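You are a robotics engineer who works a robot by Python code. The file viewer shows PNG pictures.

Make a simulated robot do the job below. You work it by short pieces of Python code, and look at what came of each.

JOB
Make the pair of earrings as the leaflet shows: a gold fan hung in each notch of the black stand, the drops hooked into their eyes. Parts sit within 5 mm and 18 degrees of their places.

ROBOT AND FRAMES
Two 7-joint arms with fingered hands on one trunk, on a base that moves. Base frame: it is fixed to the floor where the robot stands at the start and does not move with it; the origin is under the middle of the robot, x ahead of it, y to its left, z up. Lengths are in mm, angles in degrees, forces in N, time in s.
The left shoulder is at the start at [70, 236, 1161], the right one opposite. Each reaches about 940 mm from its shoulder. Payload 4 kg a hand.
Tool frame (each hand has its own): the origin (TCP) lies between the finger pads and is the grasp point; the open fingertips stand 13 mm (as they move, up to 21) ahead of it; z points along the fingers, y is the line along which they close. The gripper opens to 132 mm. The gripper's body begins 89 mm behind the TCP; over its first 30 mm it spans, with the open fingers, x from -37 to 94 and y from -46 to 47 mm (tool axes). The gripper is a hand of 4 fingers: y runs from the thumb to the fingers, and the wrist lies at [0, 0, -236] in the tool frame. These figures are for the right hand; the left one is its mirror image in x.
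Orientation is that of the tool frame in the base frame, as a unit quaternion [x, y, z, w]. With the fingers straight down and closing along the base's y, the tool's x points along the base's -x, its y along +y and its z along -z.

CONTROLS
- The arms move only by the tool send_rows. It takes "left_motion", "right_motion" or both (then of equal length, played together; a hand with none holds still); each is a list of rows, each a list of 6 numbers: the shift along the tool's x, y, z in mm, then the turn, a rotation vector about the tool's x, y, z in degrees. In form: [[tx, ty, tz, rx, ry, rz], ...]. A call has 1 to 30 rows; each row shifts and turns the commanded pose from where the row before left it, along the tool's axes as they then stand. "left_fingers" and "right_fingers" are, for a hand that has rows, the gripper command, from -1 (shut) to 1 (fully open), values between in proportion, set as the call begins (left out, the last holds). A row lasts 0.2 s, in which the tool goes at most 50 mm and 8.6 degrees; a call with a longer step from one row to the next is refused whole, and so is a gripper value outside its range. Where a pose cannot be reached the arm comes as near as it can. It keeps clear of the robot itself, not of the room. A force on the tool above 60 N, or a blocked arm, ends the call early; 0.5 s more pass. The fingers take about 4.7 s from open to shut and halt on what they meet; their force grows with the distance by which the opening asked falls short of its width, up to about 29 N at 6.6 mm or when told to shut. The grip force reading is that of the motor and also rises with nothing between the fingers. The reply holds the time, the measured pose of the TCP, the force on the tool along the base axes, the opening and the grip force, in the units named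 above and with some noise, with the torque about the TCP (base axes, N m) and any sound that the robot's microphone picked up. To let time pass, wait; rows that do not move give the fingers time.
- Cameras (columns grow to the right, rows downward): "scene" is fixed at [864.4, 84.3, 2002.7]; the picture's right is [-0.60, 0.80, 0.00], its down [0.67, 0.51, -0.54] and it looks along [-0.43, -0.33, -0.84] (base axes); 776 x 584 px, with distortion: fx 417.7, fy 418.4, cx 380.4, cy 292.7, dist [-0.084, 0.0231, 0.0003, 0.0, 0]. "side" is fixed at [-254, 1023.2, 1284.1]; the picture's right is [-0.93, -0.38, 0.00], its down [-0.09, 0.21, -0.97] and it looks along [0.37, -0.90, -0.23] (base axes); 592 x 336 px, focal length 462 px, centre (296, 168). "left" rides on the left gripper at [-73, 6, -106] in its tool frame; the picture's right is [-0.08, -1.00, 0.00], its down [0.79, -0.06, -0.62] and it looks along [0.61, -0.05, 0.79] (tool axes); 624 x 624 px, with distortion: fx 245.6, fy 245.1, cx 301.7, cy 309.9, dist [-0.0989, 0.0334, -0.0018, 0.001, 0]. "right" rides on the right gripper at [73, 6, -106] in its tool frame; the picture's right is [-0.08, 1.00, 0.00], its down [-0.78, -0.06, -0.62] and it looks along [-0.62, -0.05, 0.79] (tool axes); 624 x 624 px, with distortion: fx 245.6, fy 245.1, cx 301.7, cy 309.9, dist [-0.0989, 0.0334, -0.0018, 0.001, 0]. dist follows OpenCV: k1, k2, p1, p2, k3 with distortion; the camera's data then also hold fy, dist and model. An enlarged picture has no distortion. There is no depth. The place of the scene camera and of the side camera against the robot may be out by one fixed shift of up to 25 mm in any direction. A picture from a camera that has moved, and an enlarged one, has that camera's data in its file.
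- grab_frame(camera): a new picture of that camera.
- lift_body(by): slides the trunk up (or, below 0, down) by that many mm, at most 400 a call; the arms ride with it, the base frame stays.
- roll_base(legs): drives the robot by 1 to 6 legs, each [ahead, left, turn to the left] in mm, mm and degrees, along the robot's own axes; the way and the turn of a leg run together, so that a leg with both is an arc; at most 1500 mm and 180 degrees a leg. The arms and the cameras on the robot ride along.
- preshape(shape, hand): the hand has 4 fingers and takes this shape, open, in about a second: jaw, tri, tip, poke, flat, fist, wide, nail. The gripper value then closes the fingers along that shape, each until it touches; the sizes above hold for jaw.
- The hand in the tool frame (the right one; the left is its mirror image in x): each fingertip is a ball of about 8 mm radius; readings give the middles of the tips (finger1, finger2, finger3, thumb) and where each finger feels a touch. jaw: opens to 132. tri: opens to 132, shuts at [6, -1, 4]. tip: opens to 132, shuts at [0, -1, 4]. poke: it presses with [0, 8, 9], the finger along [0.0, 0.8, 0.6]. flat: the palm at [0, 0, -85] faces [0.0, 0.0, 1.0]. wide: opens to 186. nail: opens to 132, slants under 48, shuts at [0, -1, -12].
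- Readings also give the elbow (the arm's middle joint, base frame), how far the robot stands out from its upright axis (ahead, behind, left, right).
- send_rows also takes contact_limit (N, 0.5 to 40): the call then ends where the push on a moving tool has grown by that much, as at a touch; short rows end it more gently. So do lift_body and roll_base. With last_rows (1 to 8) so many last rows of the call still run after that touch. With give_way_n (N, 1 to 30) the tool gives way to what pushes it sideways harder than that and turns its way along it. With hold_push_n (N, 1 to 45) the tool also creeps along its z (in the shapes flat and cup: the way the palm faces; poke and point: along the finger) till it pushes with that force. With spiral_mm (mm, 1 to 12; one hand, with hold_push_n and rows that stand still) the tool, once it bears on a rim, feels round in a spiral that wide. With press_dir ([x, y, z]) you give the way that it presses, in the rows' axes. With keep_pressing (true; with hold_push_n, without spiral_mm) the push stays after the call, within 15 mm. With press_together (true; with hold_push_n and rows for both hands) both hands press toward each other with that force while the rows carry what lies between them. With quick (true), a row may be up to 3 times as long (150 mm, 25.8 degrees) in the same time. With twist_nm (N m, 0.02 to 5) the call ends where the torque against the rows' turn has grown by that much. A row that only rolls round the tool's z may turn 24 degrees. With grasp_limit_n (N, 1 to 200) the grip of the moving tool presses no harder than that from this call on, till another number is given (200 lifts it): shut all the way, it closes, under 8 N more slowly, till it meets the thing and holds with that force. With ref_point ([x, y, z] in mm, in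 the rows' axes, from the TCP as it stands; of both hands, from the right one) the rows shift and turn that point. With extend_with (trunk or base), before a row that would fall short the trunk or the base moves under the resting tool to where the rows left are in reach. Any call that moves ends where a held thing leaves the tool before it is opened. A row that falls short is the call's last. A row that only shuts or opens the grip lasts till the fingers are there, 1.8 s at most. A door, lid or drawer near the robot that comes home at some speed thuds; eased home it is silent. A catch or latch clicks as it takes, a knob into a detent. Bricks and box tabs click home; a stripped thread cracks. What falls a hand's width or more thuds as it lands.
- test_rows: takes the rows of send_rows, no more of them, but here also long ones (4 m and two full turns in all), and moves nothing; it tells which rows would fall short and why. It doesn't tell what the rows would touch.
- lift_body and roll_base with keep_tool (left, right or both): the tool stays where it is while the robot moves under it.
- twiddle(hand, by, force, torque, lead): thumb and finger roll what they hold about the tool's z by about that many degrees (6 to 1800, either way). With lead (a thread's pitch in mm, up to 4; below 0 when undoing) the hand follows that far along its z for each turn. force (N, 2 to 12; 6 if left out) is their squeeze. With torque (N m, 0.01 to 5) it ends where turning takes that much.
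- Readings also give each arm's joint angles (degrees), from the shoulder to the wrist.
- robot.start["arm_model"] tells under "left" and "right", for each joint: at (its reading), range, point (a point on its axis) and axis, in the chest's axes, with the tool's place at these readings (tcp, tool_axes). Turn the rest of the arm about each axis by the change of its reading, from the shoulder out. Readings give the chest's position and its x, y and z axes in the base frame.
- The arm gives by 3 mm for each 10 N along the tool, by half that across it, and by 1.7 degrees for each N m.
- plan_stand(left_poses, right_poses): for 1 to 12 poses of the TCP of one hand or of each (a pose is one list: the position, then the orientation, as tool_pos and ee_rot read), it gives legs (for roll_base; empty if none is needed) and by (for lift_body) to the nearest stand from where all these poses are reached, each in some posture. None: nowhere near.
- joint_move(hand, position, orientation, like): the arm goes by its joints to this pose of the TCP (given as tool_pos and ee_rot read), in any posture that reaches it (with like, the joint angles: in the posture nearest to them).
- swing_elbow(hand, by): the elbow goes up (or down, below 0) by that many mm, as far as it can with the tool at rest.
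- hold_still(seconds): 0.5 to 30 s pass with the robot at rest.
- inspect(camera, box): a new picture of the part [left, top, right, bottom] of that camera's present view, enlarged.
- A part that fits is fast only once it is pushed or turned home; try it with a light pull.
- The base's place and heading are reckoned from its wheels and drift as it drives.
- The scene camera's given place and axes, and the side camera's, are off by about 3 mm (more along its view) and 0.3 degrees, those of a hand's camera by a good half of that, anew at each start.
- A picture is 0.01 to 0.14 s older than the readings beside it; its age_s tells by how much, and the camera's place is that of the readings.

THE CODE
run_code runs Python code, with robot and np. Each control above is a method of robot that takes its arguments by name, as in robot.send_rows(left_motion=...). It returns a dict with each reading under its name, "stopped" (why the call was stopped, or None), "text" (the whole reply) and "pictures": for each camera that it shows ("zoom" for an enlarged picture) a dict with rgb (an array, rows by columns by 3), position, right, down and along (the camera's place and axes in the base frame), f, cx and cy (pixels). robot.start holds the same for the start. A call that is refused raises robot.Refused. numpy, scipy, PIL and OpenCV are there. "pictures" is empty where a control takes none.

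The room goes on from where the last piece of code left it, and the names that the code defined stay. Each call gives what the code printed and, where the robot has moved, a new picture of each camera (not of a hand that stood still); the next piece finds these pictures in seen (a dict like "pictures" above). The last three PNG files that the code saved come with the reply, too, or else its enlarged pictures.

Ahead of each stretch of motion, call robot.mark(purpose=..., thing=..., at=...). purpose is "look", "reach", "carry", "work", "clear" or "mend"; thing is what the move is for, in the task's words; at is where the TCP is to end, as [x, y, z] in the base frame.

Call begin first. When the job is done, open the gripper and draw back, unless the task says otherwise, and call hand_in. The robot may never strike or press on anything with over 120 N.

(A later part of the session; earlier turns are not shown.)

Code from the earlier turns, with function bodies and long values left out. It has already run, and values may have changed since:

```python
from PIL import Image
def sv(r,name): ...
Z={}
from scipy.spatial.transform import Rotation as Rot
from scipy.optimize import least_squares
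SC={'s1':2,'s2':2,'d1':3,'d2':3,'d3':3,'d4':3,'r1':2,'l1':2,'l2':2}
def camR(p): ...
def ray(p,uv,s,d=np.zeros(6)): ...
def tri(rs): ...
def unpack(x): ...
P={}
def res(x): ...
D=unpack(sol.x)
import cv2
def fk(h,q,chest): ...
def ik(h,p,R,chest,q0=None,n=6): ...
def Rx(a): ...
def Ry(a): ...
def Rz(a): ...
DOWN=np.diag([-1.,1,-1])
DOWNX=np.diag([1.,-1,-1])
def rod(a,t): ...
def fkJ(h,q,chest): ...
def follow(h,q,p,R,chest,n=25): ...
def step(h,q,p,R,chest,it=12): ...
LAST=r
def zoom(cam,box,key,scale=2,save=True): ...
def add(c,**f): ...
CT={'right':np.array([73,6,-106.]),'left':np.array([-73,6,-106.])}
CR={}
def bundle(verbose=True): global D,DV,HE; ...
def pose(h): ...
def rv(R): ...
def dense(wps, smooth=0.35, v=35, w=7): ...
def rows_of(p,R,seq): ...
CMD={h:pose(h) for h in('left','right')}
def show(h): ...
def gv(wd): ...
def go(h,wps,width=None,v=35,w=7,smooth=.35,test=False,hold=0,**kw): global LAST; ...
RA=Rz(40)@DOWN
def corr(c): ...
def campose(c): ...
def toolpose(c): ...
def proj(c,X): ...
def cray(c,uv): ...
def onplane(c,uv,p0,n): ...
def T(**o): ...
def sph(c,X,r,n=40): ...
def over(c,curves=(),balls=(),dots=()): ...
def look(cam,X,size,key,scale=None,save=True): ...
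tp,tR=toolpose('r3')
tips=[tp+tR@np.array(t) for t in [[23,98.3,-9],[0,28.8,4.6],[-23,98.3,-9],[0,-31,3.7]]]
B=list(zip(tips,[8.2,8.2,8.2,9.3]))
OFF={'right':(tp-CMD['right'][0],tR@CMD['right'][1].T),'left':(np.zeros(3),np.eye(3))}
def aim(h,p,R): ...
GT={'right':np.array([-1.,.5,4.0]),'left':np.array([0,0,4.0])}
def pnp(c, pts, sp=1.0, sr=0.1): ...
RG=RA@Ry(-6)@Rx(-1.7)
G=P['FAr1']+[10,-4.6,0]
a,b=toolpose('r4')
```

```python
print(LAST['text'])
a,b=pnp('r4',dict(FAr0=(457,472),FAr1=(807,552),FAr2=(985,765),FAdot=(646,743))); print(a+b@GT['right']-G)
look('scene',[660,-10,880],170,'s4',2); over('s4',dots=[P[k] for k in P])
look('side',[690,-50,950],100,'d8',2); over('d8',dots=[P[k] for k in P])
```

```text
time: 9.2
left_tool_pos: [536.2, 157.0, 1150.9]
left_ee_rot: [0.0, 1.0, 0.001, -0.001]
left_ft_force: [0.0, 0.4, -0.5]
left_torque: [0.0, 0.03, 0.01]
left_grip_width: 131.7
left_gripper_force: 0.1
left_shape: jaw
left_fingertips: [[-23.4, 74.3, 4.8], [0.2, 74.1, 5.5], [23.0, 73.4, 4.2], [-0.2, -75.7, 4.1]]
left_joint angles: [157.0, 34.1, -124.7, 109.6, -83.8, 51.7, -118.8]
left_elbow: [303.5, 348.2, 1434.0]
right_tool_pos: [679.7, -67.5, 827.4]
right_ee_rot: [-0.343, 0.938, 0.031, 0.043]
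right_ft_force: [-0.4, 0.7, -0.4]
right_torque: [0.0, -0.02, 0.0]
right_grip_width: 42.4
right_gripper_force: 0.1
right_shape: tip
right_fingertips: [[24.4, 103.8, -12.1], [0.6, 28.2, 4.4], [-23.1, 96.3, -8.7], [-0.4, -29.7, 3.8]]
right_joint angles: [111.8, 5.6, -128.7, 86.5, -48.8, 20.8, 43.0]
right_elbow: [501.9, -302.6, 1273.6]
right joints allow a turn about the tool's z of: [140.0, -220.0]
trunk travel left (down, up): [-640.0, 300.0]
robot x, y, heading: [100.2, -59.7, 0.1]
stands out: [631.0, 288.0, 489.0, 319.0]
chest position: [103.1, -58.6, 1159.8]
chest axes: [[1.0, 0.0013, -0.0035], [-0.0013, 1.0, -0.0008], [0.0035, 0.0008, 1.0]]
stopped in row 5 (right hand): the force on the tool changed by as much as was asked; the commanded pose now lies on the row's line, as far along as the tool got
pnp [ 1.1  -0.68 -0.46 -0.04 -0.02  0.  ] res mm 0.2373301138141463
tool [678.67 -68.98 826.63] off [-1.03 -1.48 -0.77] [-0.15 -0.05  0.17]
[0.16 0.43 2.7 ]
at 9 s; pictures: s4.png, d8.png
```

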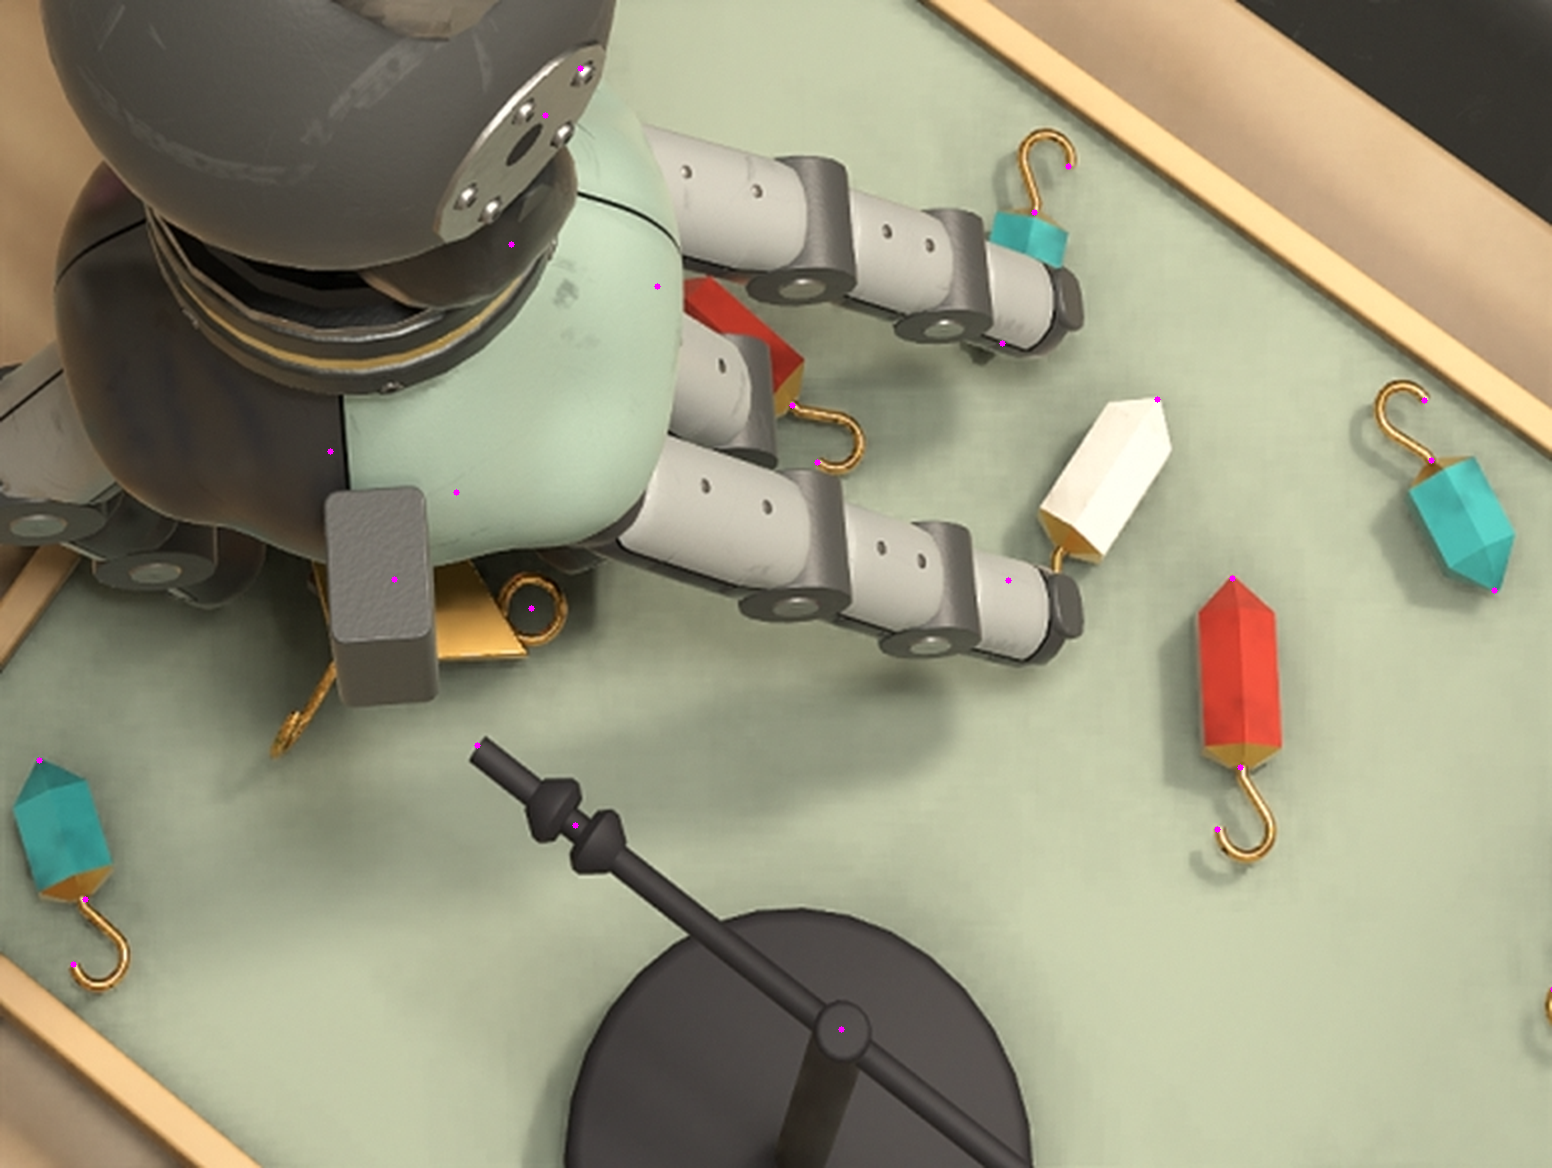

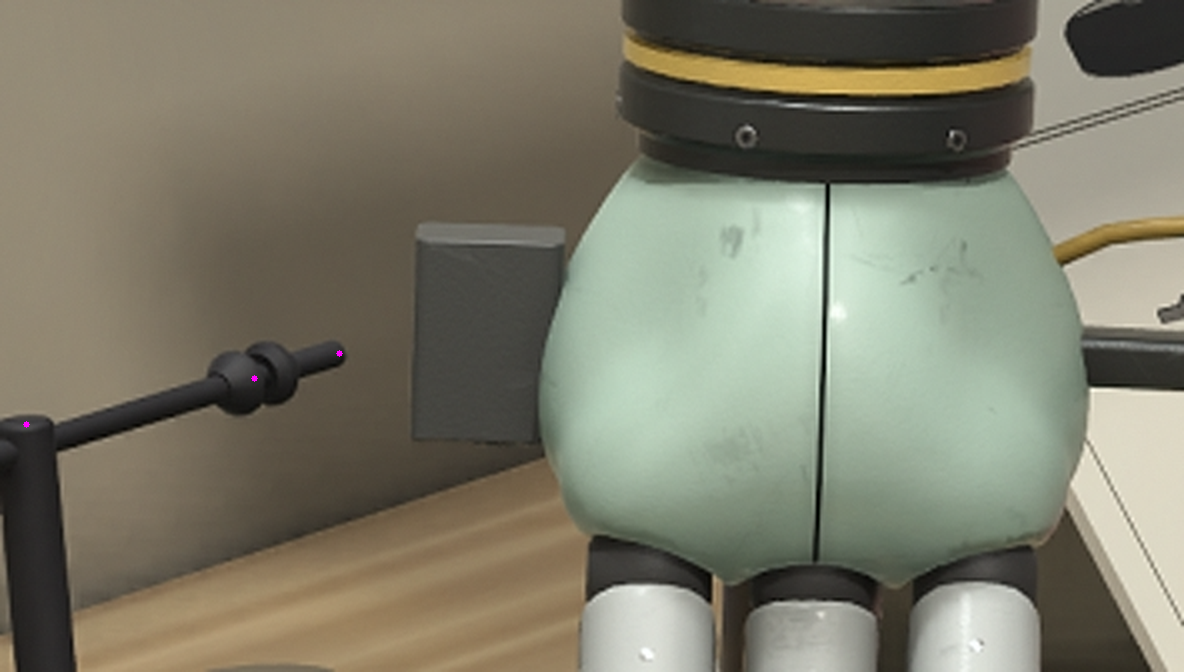

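```python
go('right',[aim('right',G+[0,0,.5]-RG@GT['right'],RG)],v=.8,w=4,contact_limit=2.5)
look('right',G,75,'r5',2); a,b=toolpose('r5'); print(a+b@GT['right']-G)
look('side',G,50,'d9',2)
```

```text
t 10.7 stop stopped in row 4 (right hand): the force on the tool changed by as much as was asked; the commanded pose now lies on the row's line, as far along as the tool got pos [679.2 -67.4 827.7] err [0. 0. 0.] [0. 0. 0.] F [-0.2, -0.5, 0.5] w 41.7 gf 0.1 
 tips [[22.9, 102.5, -12.4], [0.6, 28.2, 4.4], [-23.3, 102.9, -12.3], [0.3, -30.7, 4.2]] q [111.8, 5.6, -128.5, 86.5, -49.0, 20.8, 43.4] elbow [501.9, -302.6, 1273.6] chest [102.8, -58.6, 1159.8]
 > right_touch: [-, -, -, [6.6, -33.2, 14.7]]
 > right joints allow a turn about the tool's z of: [140.0, -220.0]
 > stopped in row 4 (right hand): the force on the tool changed by as much as was asked; the commanded pose now lies on the row's line, as far along as the tool got
[-0.69  0.74  3.86]
at 11 s; pictures: scene, side, r5.png, d9.png
```

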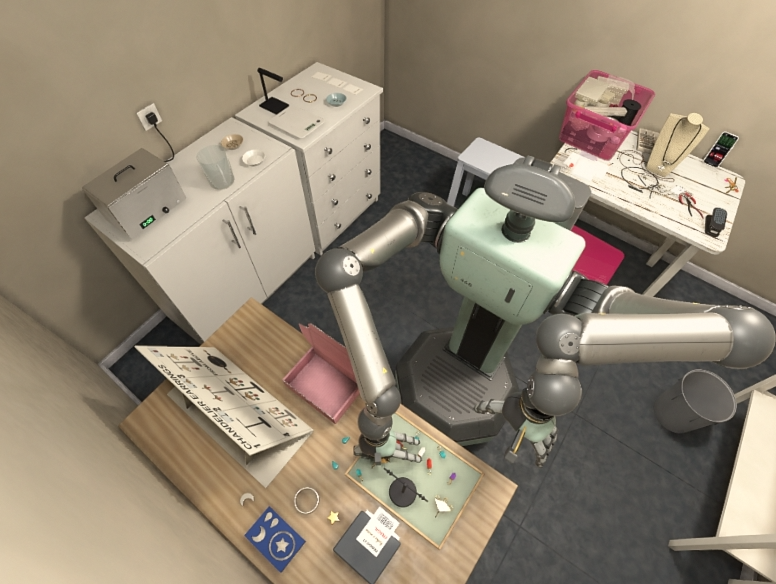

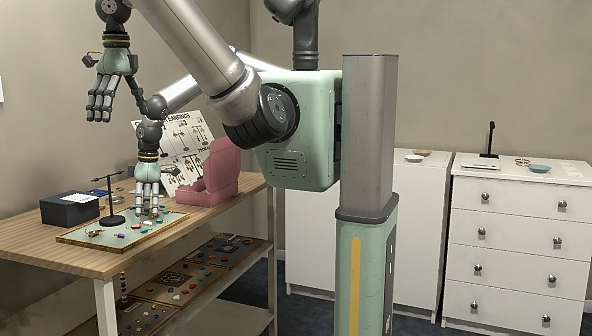

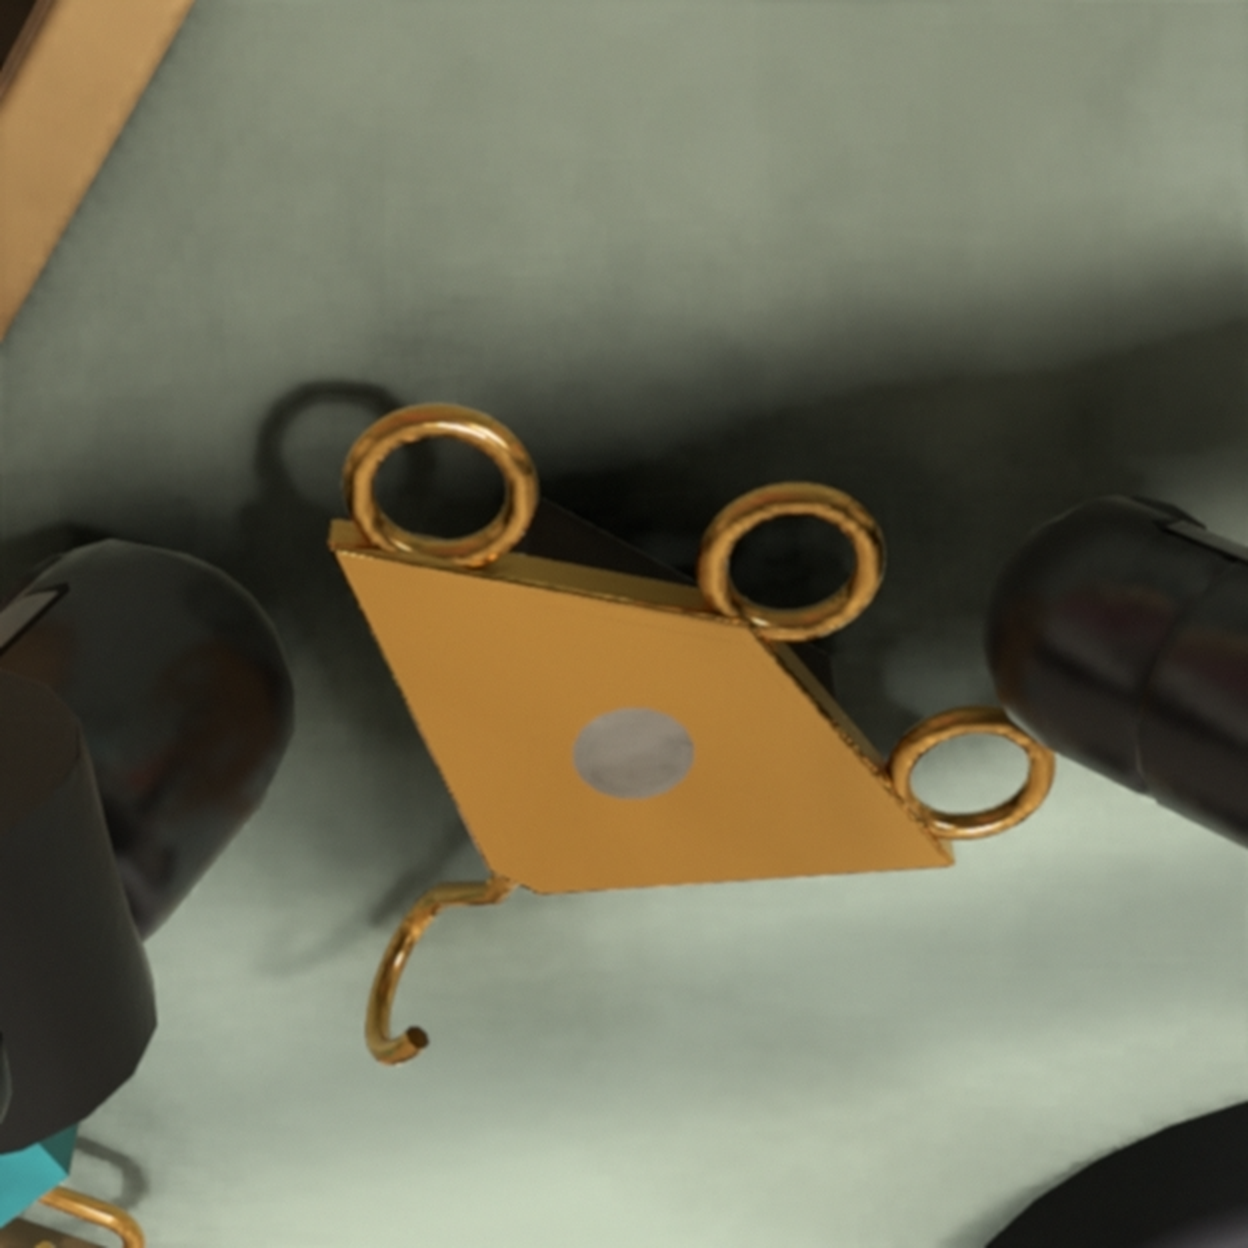

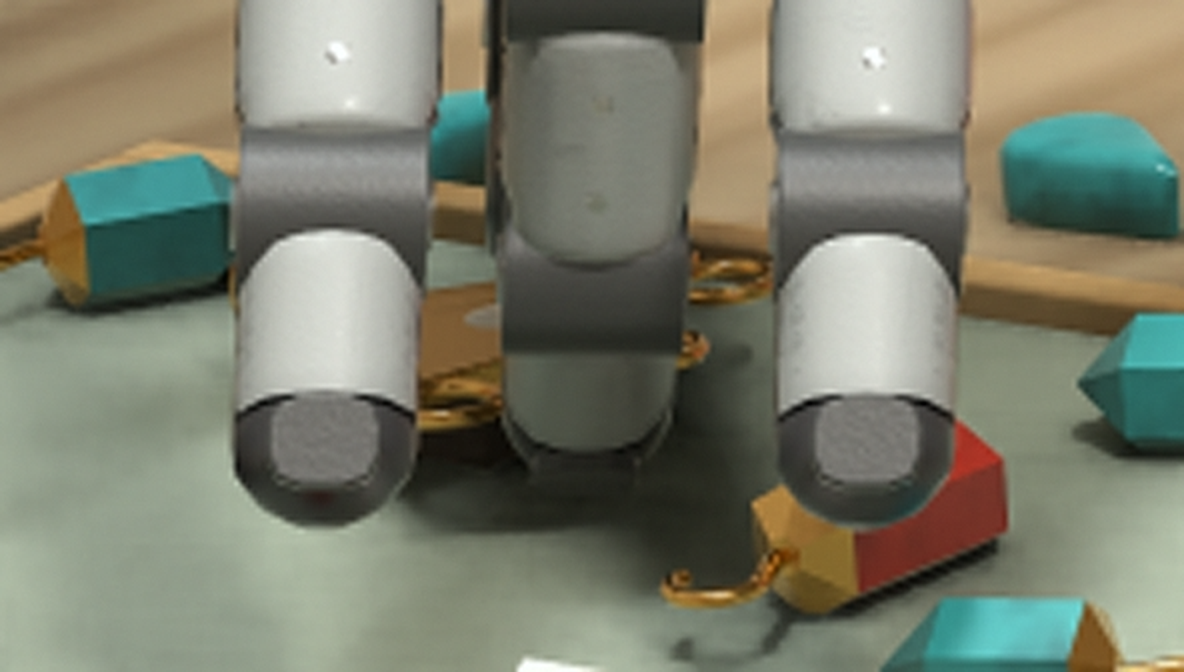

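```python
a,b=pnp('r5',dict(FAr0=(440,486),FAr1=(791,562),FAr2=(972,773),FAdot=(633,753))); print(a+b@GT['right']-G)
RG2=RA@Ry(-5)@Rx(0.1); th=np.array([-1,-29,3.7]); pt=a+b@th
p2=pt-RG2@th; g2=p2+RG2@GT['right']; p2[:2]+=(G-g2)[:2]; p2[2]+=0.2; print(p2+RG2@GT['right']-G)
go('right',[aim('right',p2,RG2)],width=0,v=2,w=1.5,hold=3,grasp_limit_n=5)
look('right',G,75,'r6',2); look('side',G,50,'d9',2)
```

```text
pnp [ 0.38 -0.18 -0.83 -0.03  0.    0.  ] res mm 0.22495644157029082
tool [678.19 -68.9  826.93] off [-1.01 -1.5  -0.77] [-0.05 -0.09  0.06]
[-0.31  0.5   3.  ]
[0.  0.  2.4]
t 12.3 stop None pos [680.1 -68.  828.8] err [ 0.61 -0.21  1.67] [ 0.3  -0.05 -0.01] F [-0.5, -0.4, 2.8] w 22.8 gf 5.1 
 tips [[22.7, 93.9, -4.8], [0.0, 17.9, 5.2], [-23.1, 94.3, -5.5], [-0.3, -20.0, 3.8]] q [112.0, 4.5, -128.8, 86.1, -50.0, 20.7, 43.7] elbow [498.6, -299.7, 1274.1] chest [102.6, -58.7, 1159.9]
 > left_mean force: [0.04, -0.05, -0.07]
 > right_mean force: [-0.04, -0.04, 1.43]
 > right_touch: [-, [-0.9, 12.7, 9.1], -, [2.4, -13.2, 4.7]]
 > right joints allow a turn about the tool's z of: [140.0, -220.0]
at 12 s; pictures: scene, right, side, r6.png, d9.png
```

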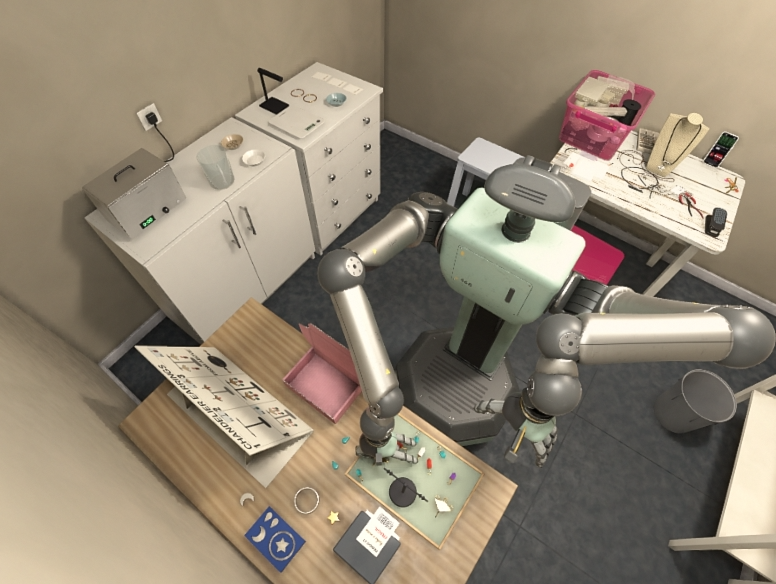

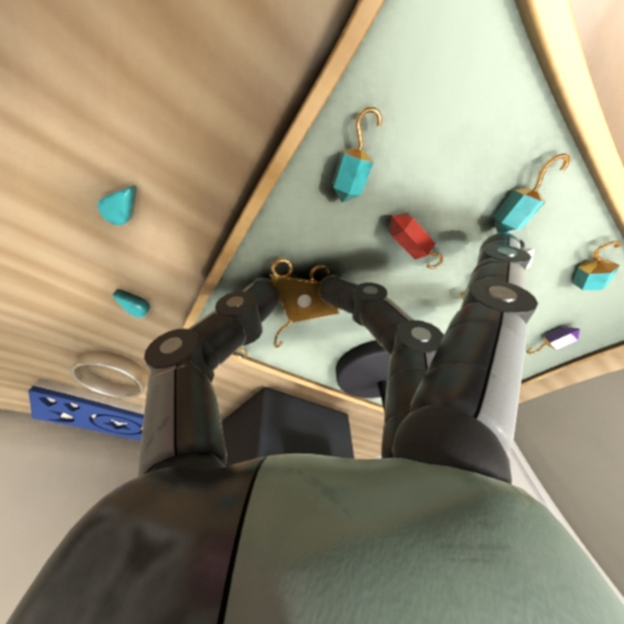

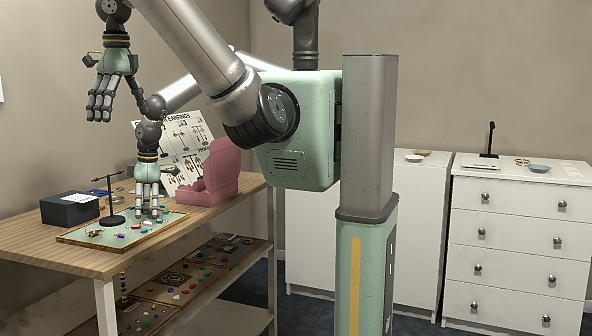

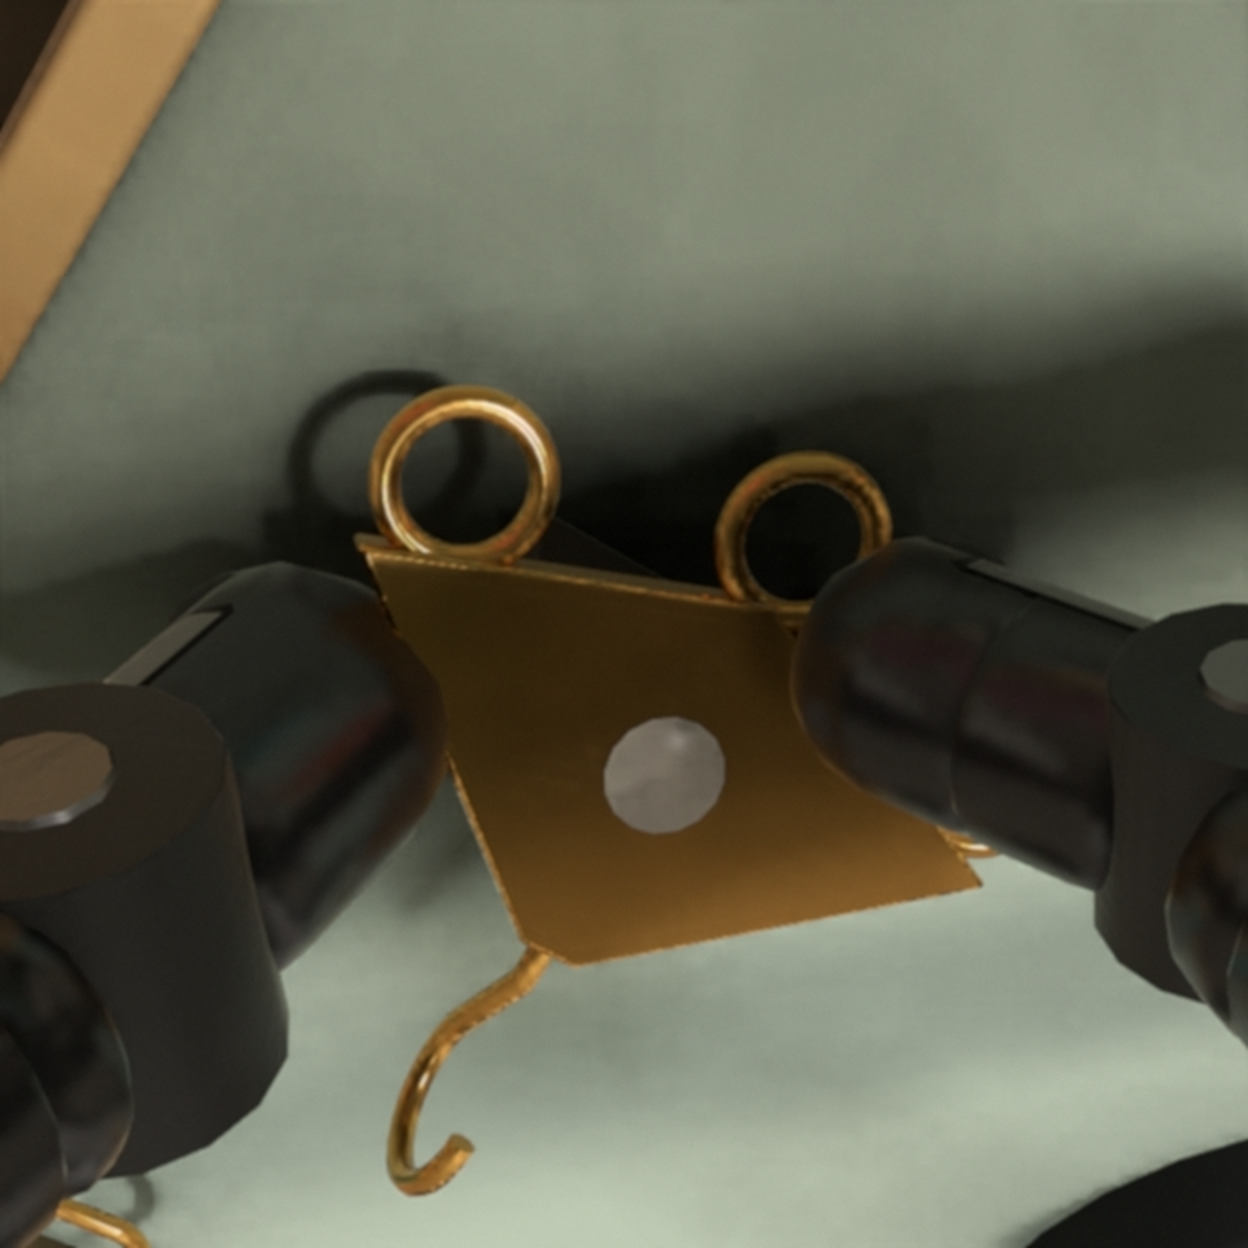

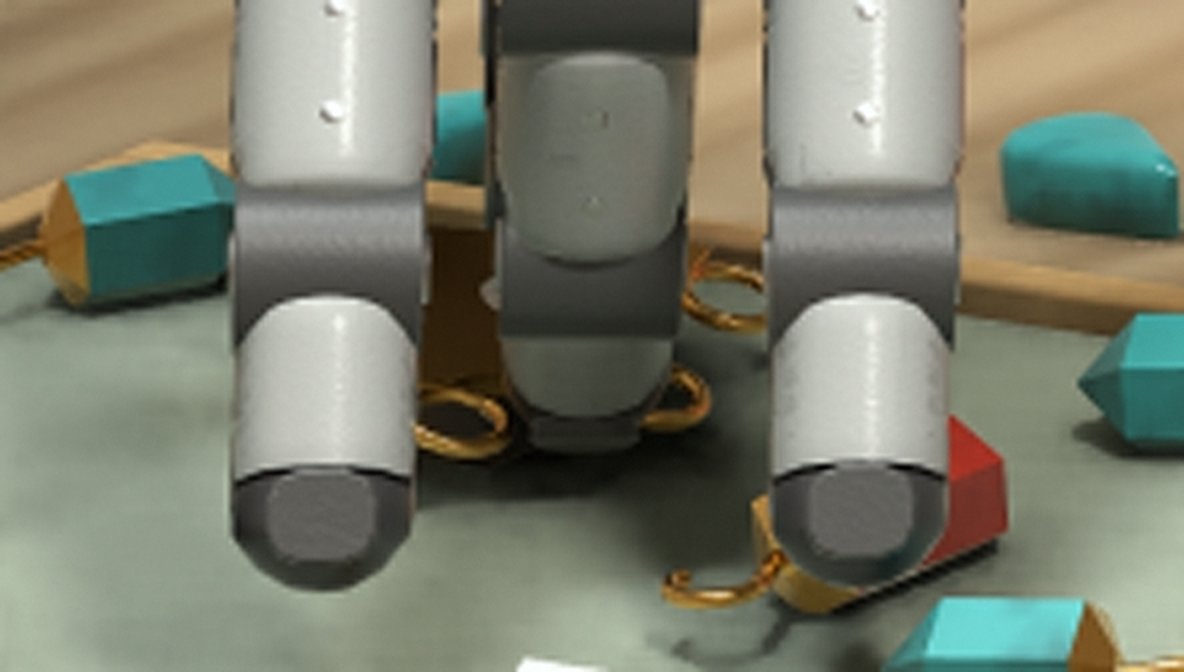

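```python
tt=np.linspace(0,2*np.pi,33)
FP=dict(r0=[7,-20.1,0],r1=[0,0,0],r2=[7,20.1,0],dot=[16.9,0,1.6],c0=[13.4,-23.2,1.5],c2=[13.4,23.2,1.5],t0=[30.7,-1.5,1.5],t2=[30.7,1.5,1.5],end=[43,0,5.9])
aa=np.radians(np.linspace(-110,92,20))
FHOOK=np.r_[[[30.7,0,0],[32.7,0,0]],np.c_[43.4+6*np.cos(aa),0*aa,6*np.sin(aa)]]
FCURV=[np.array(FP[k])+4.8*np.c_[np.cos(tt),np.sin(tt),0*tt] for k in('r0','r1','r2')]+[np.array([FP['c0'],FP['t0'],FP['t2'],FP['c2'],[4.5,0,1.5],FP['c0']]),FHOOK]
def fit(model,o,p0,R0,sp=5,sr=30):
    def f(x):
        R=Rot.from_rotvec(np.radians(x[3:])).as_matrix()@R0; out=[]
        for c,d in o.items():
            X=np.array([model[k] for k in d],float)@R.T+p0+x[:3]
            out+=list(((proj(c,X)-np.array(list(d.values())))/(Z[c]['f']*SC[c]/np.linalg.norm(X-Z[c]['position'],axis=1))[:,None]).ravel()/.2)
        return np.r_[out,x[:3]/sp,x[3:]/sr]
    s=least_squares(f,np.zeros(6)); print('fit res mm',(s.fun[:-6]*.2).round(1)); return p0+s.x[:3],Rot.from_rotvec(np.radians(s.x[3:])).as_matrix()@R0
Z['r6']['d']=corr('r5')
fp,fR=fit(FP,{'r6':dict(r0=(465,477),r1=(803,541),dot=(664,775),c0=(370,556),c2=(982,884),t0=(526,944),t2=(572,965),end=(461,1143)),'d9':dict(r2=(455,420),r0=(731,298))},P['FAr1'],np.eye(3))
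print(fp,rv(fR)); a,b=toolpose('r6'); print(a)
for t in ([-1,18.4,5.0],[-1,-19.5,3.8],[-1.9,13.2,9.1],[1.4,-12.7,4.7]): print(fR.T@(a+b@np.array(t)-fp), a+b@np.array(t))
print([ (fp+fR@np.array(FP[k])) for k in FP])
over('r6',[c@fR.T+fp for c in FCURV],[(a+b@np.array([-1,18.4,5.0]),8.2),(a+b@np.array([-1,-19.5,3.8]),9.3)])
look('scene',G,70,'s5',1.5)
```

```text
fit res mm [-0.  -0.2  0.2 -0.4  0.1 -0.  -0.2 -0.3 -0.  -0.2  0.2  0.  -0.2 -0.1  0.1 -0.  -0.5 -0.3 -0.5 -0.4]
[669.14 -62.49 816.59] [  0.17 -22.29   0.77]
[679.94 -68.36 827.69]
[2.57 9.16 5.72] [669.22 -53.32 822.87]
[ 25.06 -20.28  -2.34] [693.49 -82.43 823.92]
[4.99 5.94 0.39] [673.52 -56.48 818.84]
[ 19.02 -16.46  -1.04] [687.35 -78.7  822.83]
[array([675.89, -82.5 , 819.24]), array([669.14, -62.49, 816.59]), array([675.34, -42.3 , 819.25]), array([684.17, -62.28, 824.48]), array([681.28, -85.52, 823.05]), array([680.65, -39.13, 823.07]), array([696.99, -63.61, 829.62]), array([696.95, -60.61, 829.62]), array([706.68, -61.98, 838.36])]
at 12 s; pictures: r6.png, s5.png
```

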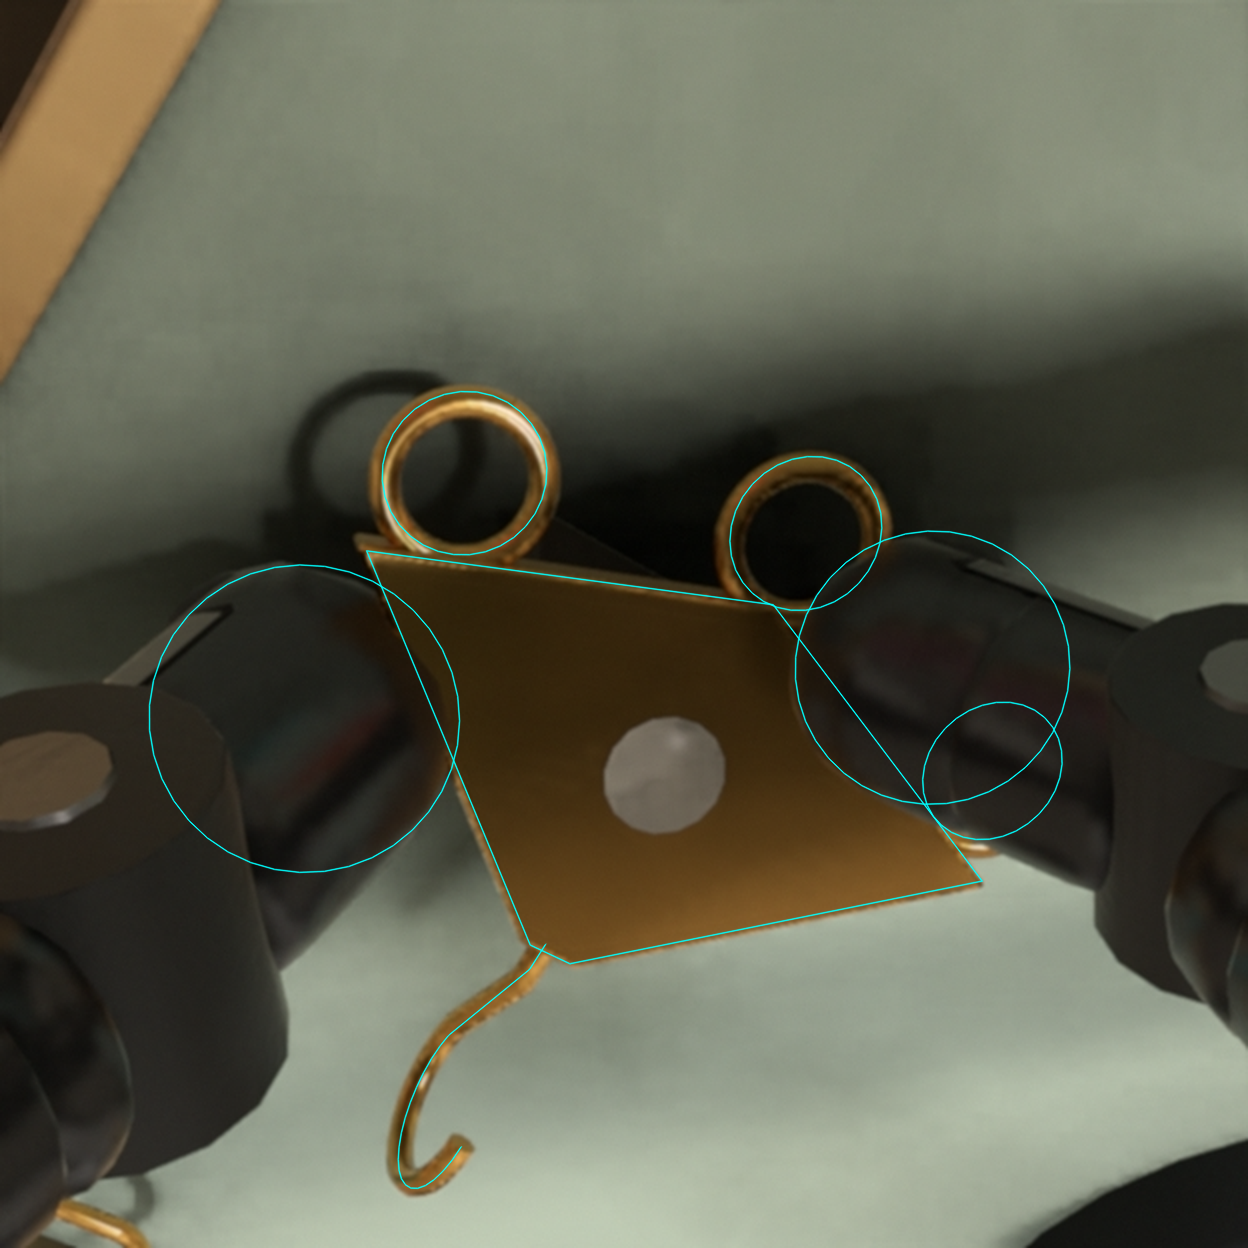

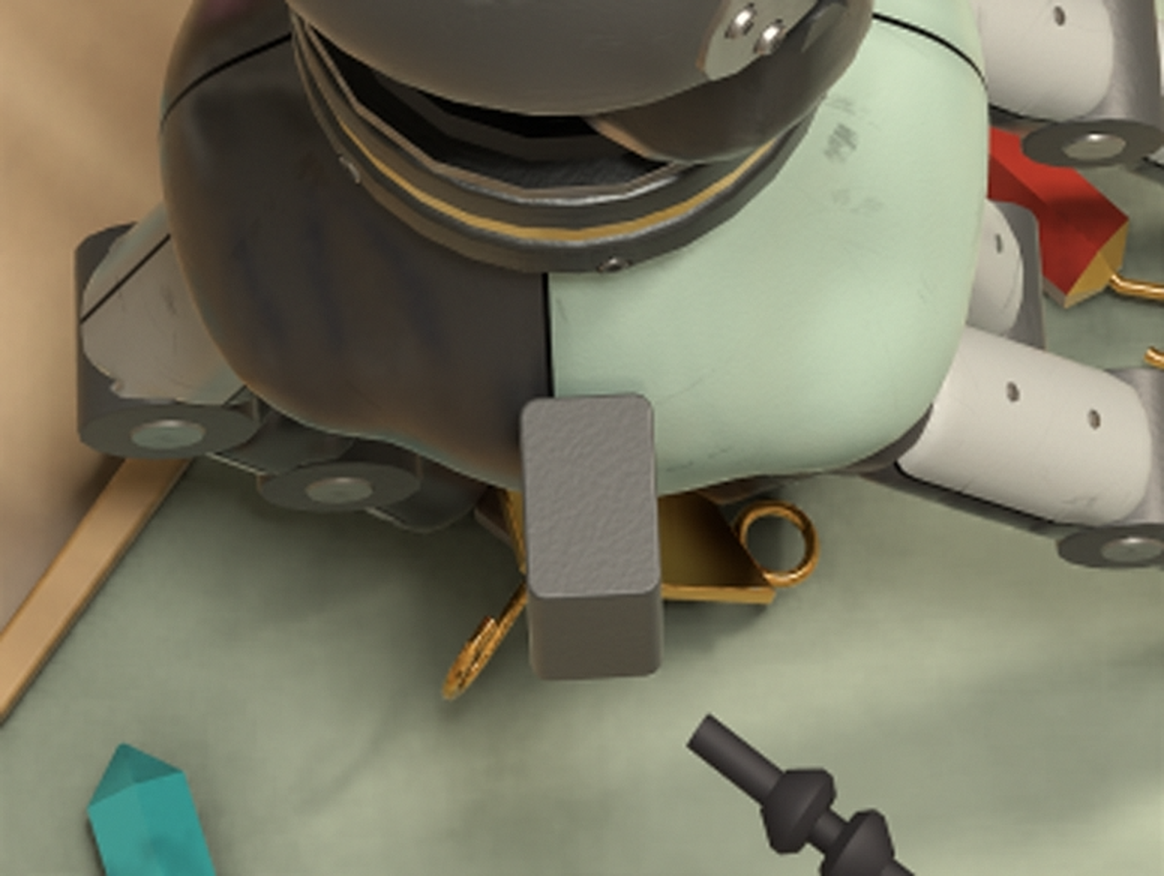

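```python
robot.mark(purpose='mend',thing='right gold fan',at=[684,-63,826])
go('right',[(CMD['right'][0]+[0,0,1.0],CMD['right'][1])],width=44,hold=2)
look('right',G,85,'r7',2)
def test(h,wps):
    print(robot.test_rows(**{h+'_motion':rows_of(*CMD[h],[(np.array(p,float),R) for p,R in wps])})['text'],'\n')
p0=CMD['right'][0]
test('right',[(p0+[-20,-20,40],RA),([660,-85,870],Rz(110)@DOWN),([660,-85,870],Ry(-4)@DOWNX),([684,-63,826],Ry(-4)@DOWNX),([660,-70,870],Ry(-15)@DOWNX),([690,-8,920],Rz(8)@Ry(-50)@DOWNX),([705,-8,920],Rz(8)@Ry(-79)@DOWNX)])
test('right',[(p0+[-40,-10,40],RA),([640,137,870],Ry(-4)@DOWN),([683,137,826],Ry(-4)@DOWN),([660,137,870],Ry(-15)@DOWN),([690,82,920],Ry(-50)@DOWN),([705,82,920],Ry(-76)@DOWN)])
test('left',[([660,150,870],Ry(-4)@DOWN),([683,137,826],Ry(-4)@DOWN),([660,137,870],Ry(-15)@DOWN),([690,82,920],Rz(-12)@Ry(-50)@DOWN),([705,82,920],Rz(-12)@Ry(-79)@DOWN)])
```

```text
t 14.2 stop None pos [678.4 -67.8 826.6] err [-1.09 -0.01 -1.53] [ 0.26  0.05 -0.01] F [0.2, -0.1, 0.2] w 44.2 gf 0.0 
 tips [[23.7, 102.7, -11.6], [-0.7, 31.0, 4.9], [-23.4, 101.9, -11.2], [0.0, -31.2, 2.9]] q [111.9, 4.4, -128.8, 86.1, -49.9, 20.6, 43.7] elbow [502.9, -296.0, 1273.0] chest [103.1, -58.5, 1159.8]
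 > left_mean force: [0.1, 0.0, 0.15]
 > right_mean force: [-0.24, -0.36, -0.17]
 > right joints allow a turn about the tool's z of: [140.0, -220.0]
every row is in reach
right fingertips at the last pose, as now bent (base frame): [[711.0, -113.0, 944.0], [713.0, -38.0, 919.0], [702.0, -112.0, 899.0], [702.0, 22.0, 920.0]] 

right hand would fall short: row 2, 3, 4, 5, 6 (row 2: the arm would meet the other arm; short by 41.0 mm and 8.0 degrees; another posture of the arm reaches the last pose; with extend_with the robot looks for a place from which the rows are in reach)
right fingertips at the last pose, as now bent (base frame): [[686.0, 184.0, 902.0], [708.0, 111.0, 920.0], [697.0, 183.0, 946.0], [707.0, 50.0, 920.0]] 

left hand would fall short: row 5 (row 5: joint 3, 7 at its end (1 is at the shoulder); short by 4.0 mm and 9.0 degrees; another posture of the arm reaches the last pose; with extend_with the robot looks for a place from which the rows are in reach)
left fingertips at the last pose, as now bent (base frame): [[729.0, 152.0, 943.0], [725.0, 153.0, 920.0], [720.0, 154.0, 898.0], [693.0, 6.0, 921.0]]
at 14 s; pictures: scene, right, side, r7.png
```

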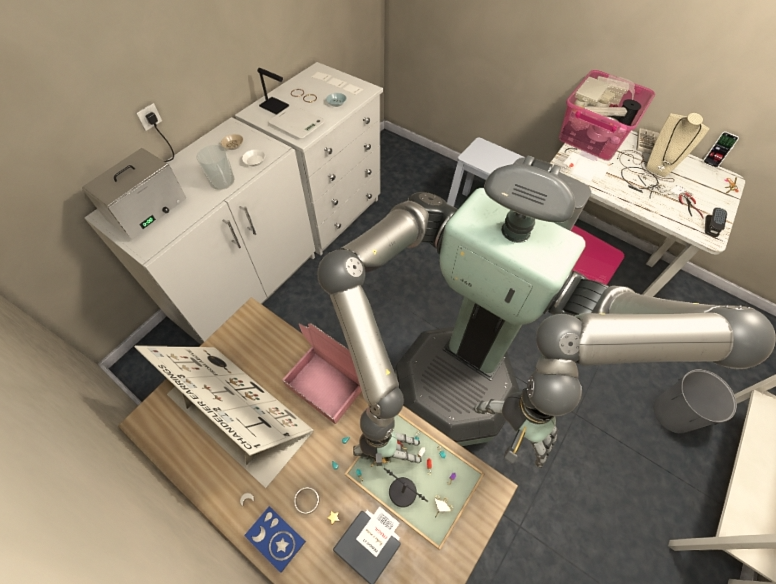

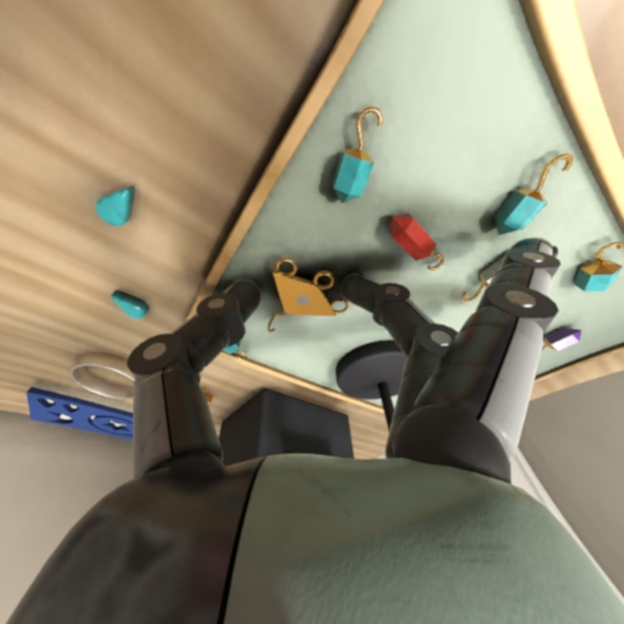

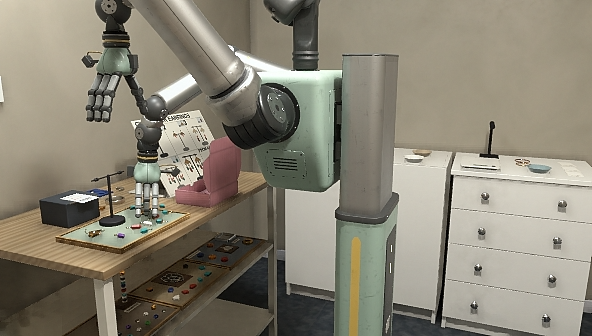

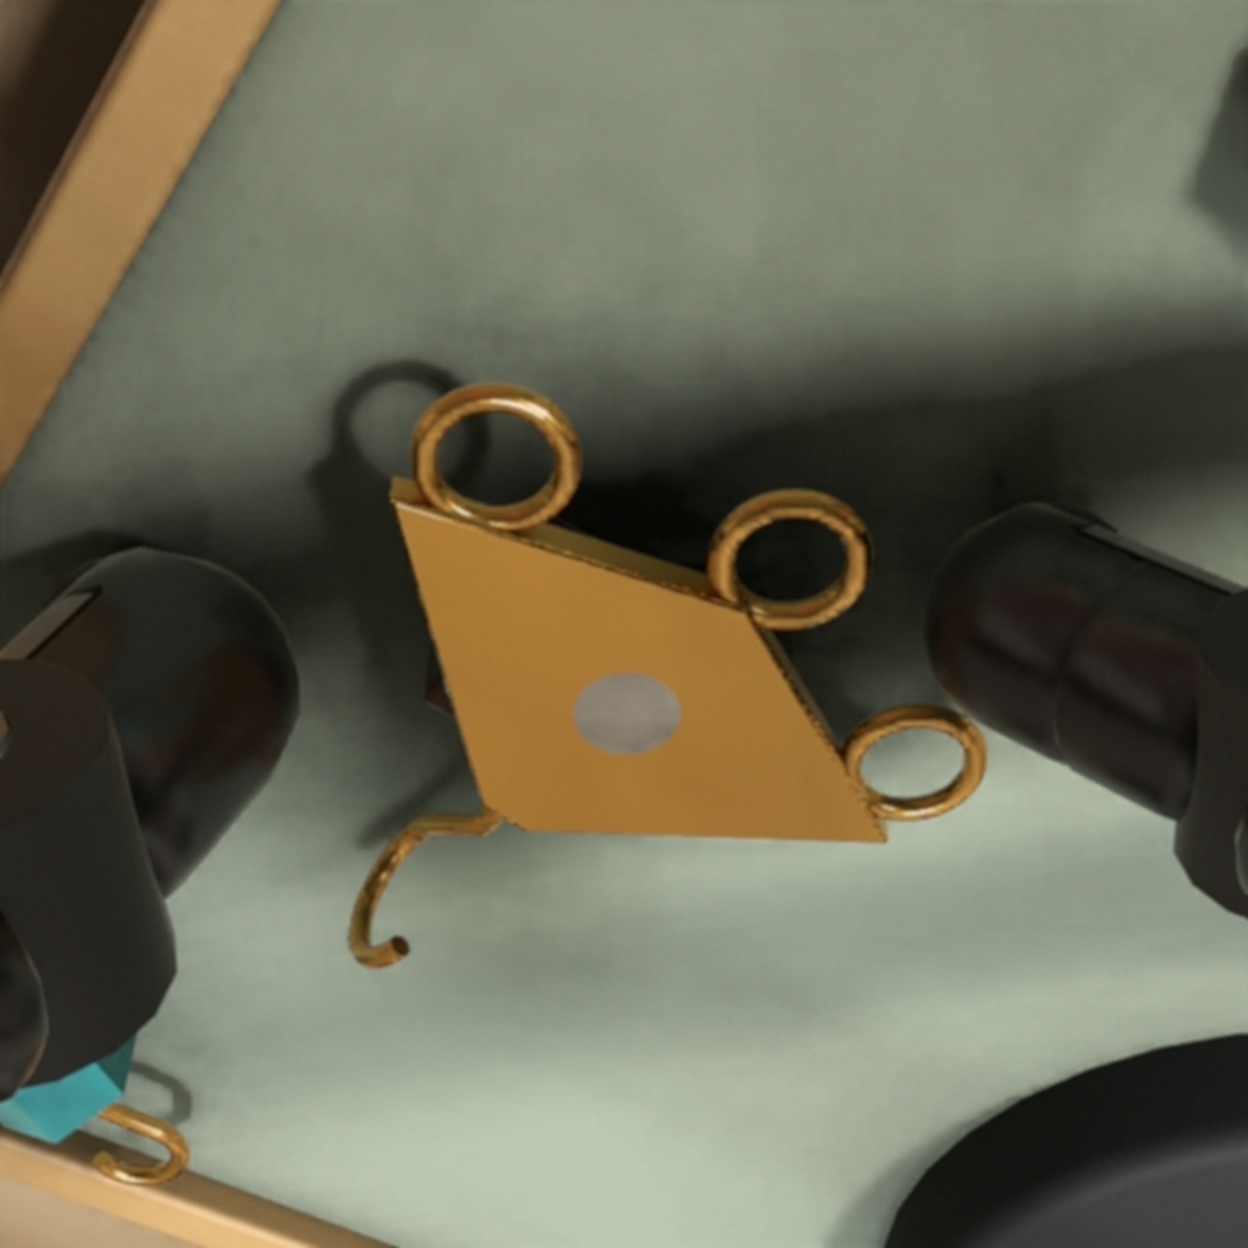

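```python
fp,fR=fit(FP,{'r7':dict(r0=(497,457),r1=(790,559),r2=(915,762),dot=(628,713),c0=(396,503),c2=(886,841),t0=(484,804),t2=(523,829),end=(400,946))},P['FAr1'],np.eye(3)); print(fp,rv(fR))
yA=rv(fR)[2]; GA=fp+fR@[15.5,0,0]; GA[2]=820.05
robot.mark(purpose='mend',thing='right gold fan',at=[float(x) for x in GA])
go('right',[(p0+[0,0,18],RG2),(p0+[-14,-14,34],RG2)],v=15)
LAST=robot.preshape(shape='nail',hand='right')
RC=Rz(yA)@Ry(-5)@DOWNX
go('right',[([664,-84,858],Rz(110)@DOWN),(GA+[-14,-16,30],RC)],width=47,w=8)
look('right',CMD['right'][0]+[0,0,5],110,'r8',2); look('side',CMD['right'][0]+[0,0,15],90,'d9',3)
```

```text
fit res mm [-0.1 -0.1  0.1 -0.1  0.1 -0.  -0.1  0.1  0.   0.1 -0.2  0.   0.3  0.3 -0.3 -0.1  0.  -0.2]
[667.41 -62.41 820.14] [ 0.5   0.19 -5.95]
t 15.5 stop None pos [666.5 -82.7 861.5] err [ 1.01 -0.91 -0.63] [ 0.34  0.04 -0.07] F [0.0, 0.1, 0.1] w 44.2 gf 0.0 
 tips [[23.7, 102.7, -11.6], [-0.7, 31.0, 4.9], [-23.4, 101.9, -11.2], [0.0, -31.2, 2.9]] q [116.2, 8.4, -126.7, 92.1, -52.1, 21.1, 44.6] elbow [490.2, -319.3, 1298.0] chest [103.0, -58.6, 1159.8]
 > right joints allow a turn about the tool's z of: [140.0, -230.0]
t 20.4 stop None pos [668.5 -80.4 849.9] err [-0.33 -0.39 -0.15] [ 0.14 -0.17 -0.12] F [-0.1, -0.6, 0.5] w 48.5 gf 0.0 
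 tips [[22.3, 100.5, -9.5], [-0.3, 31.0, -10.7], [-23.1, 102.0, -10.8], [0.5, -33.0, -13.9]] q [115.4, 4.4, -127.6, 90.0, -54.4, 20.0, -88.8] elbow [490.5, -297.3, 1296.6] chest [103.1, -58.7, 1159.9]
 > right joints allow a turn about the tool's z of: [270.0, -90.0]
at 20 s; pictures: scene, right, side, r8.png, d9.png
```

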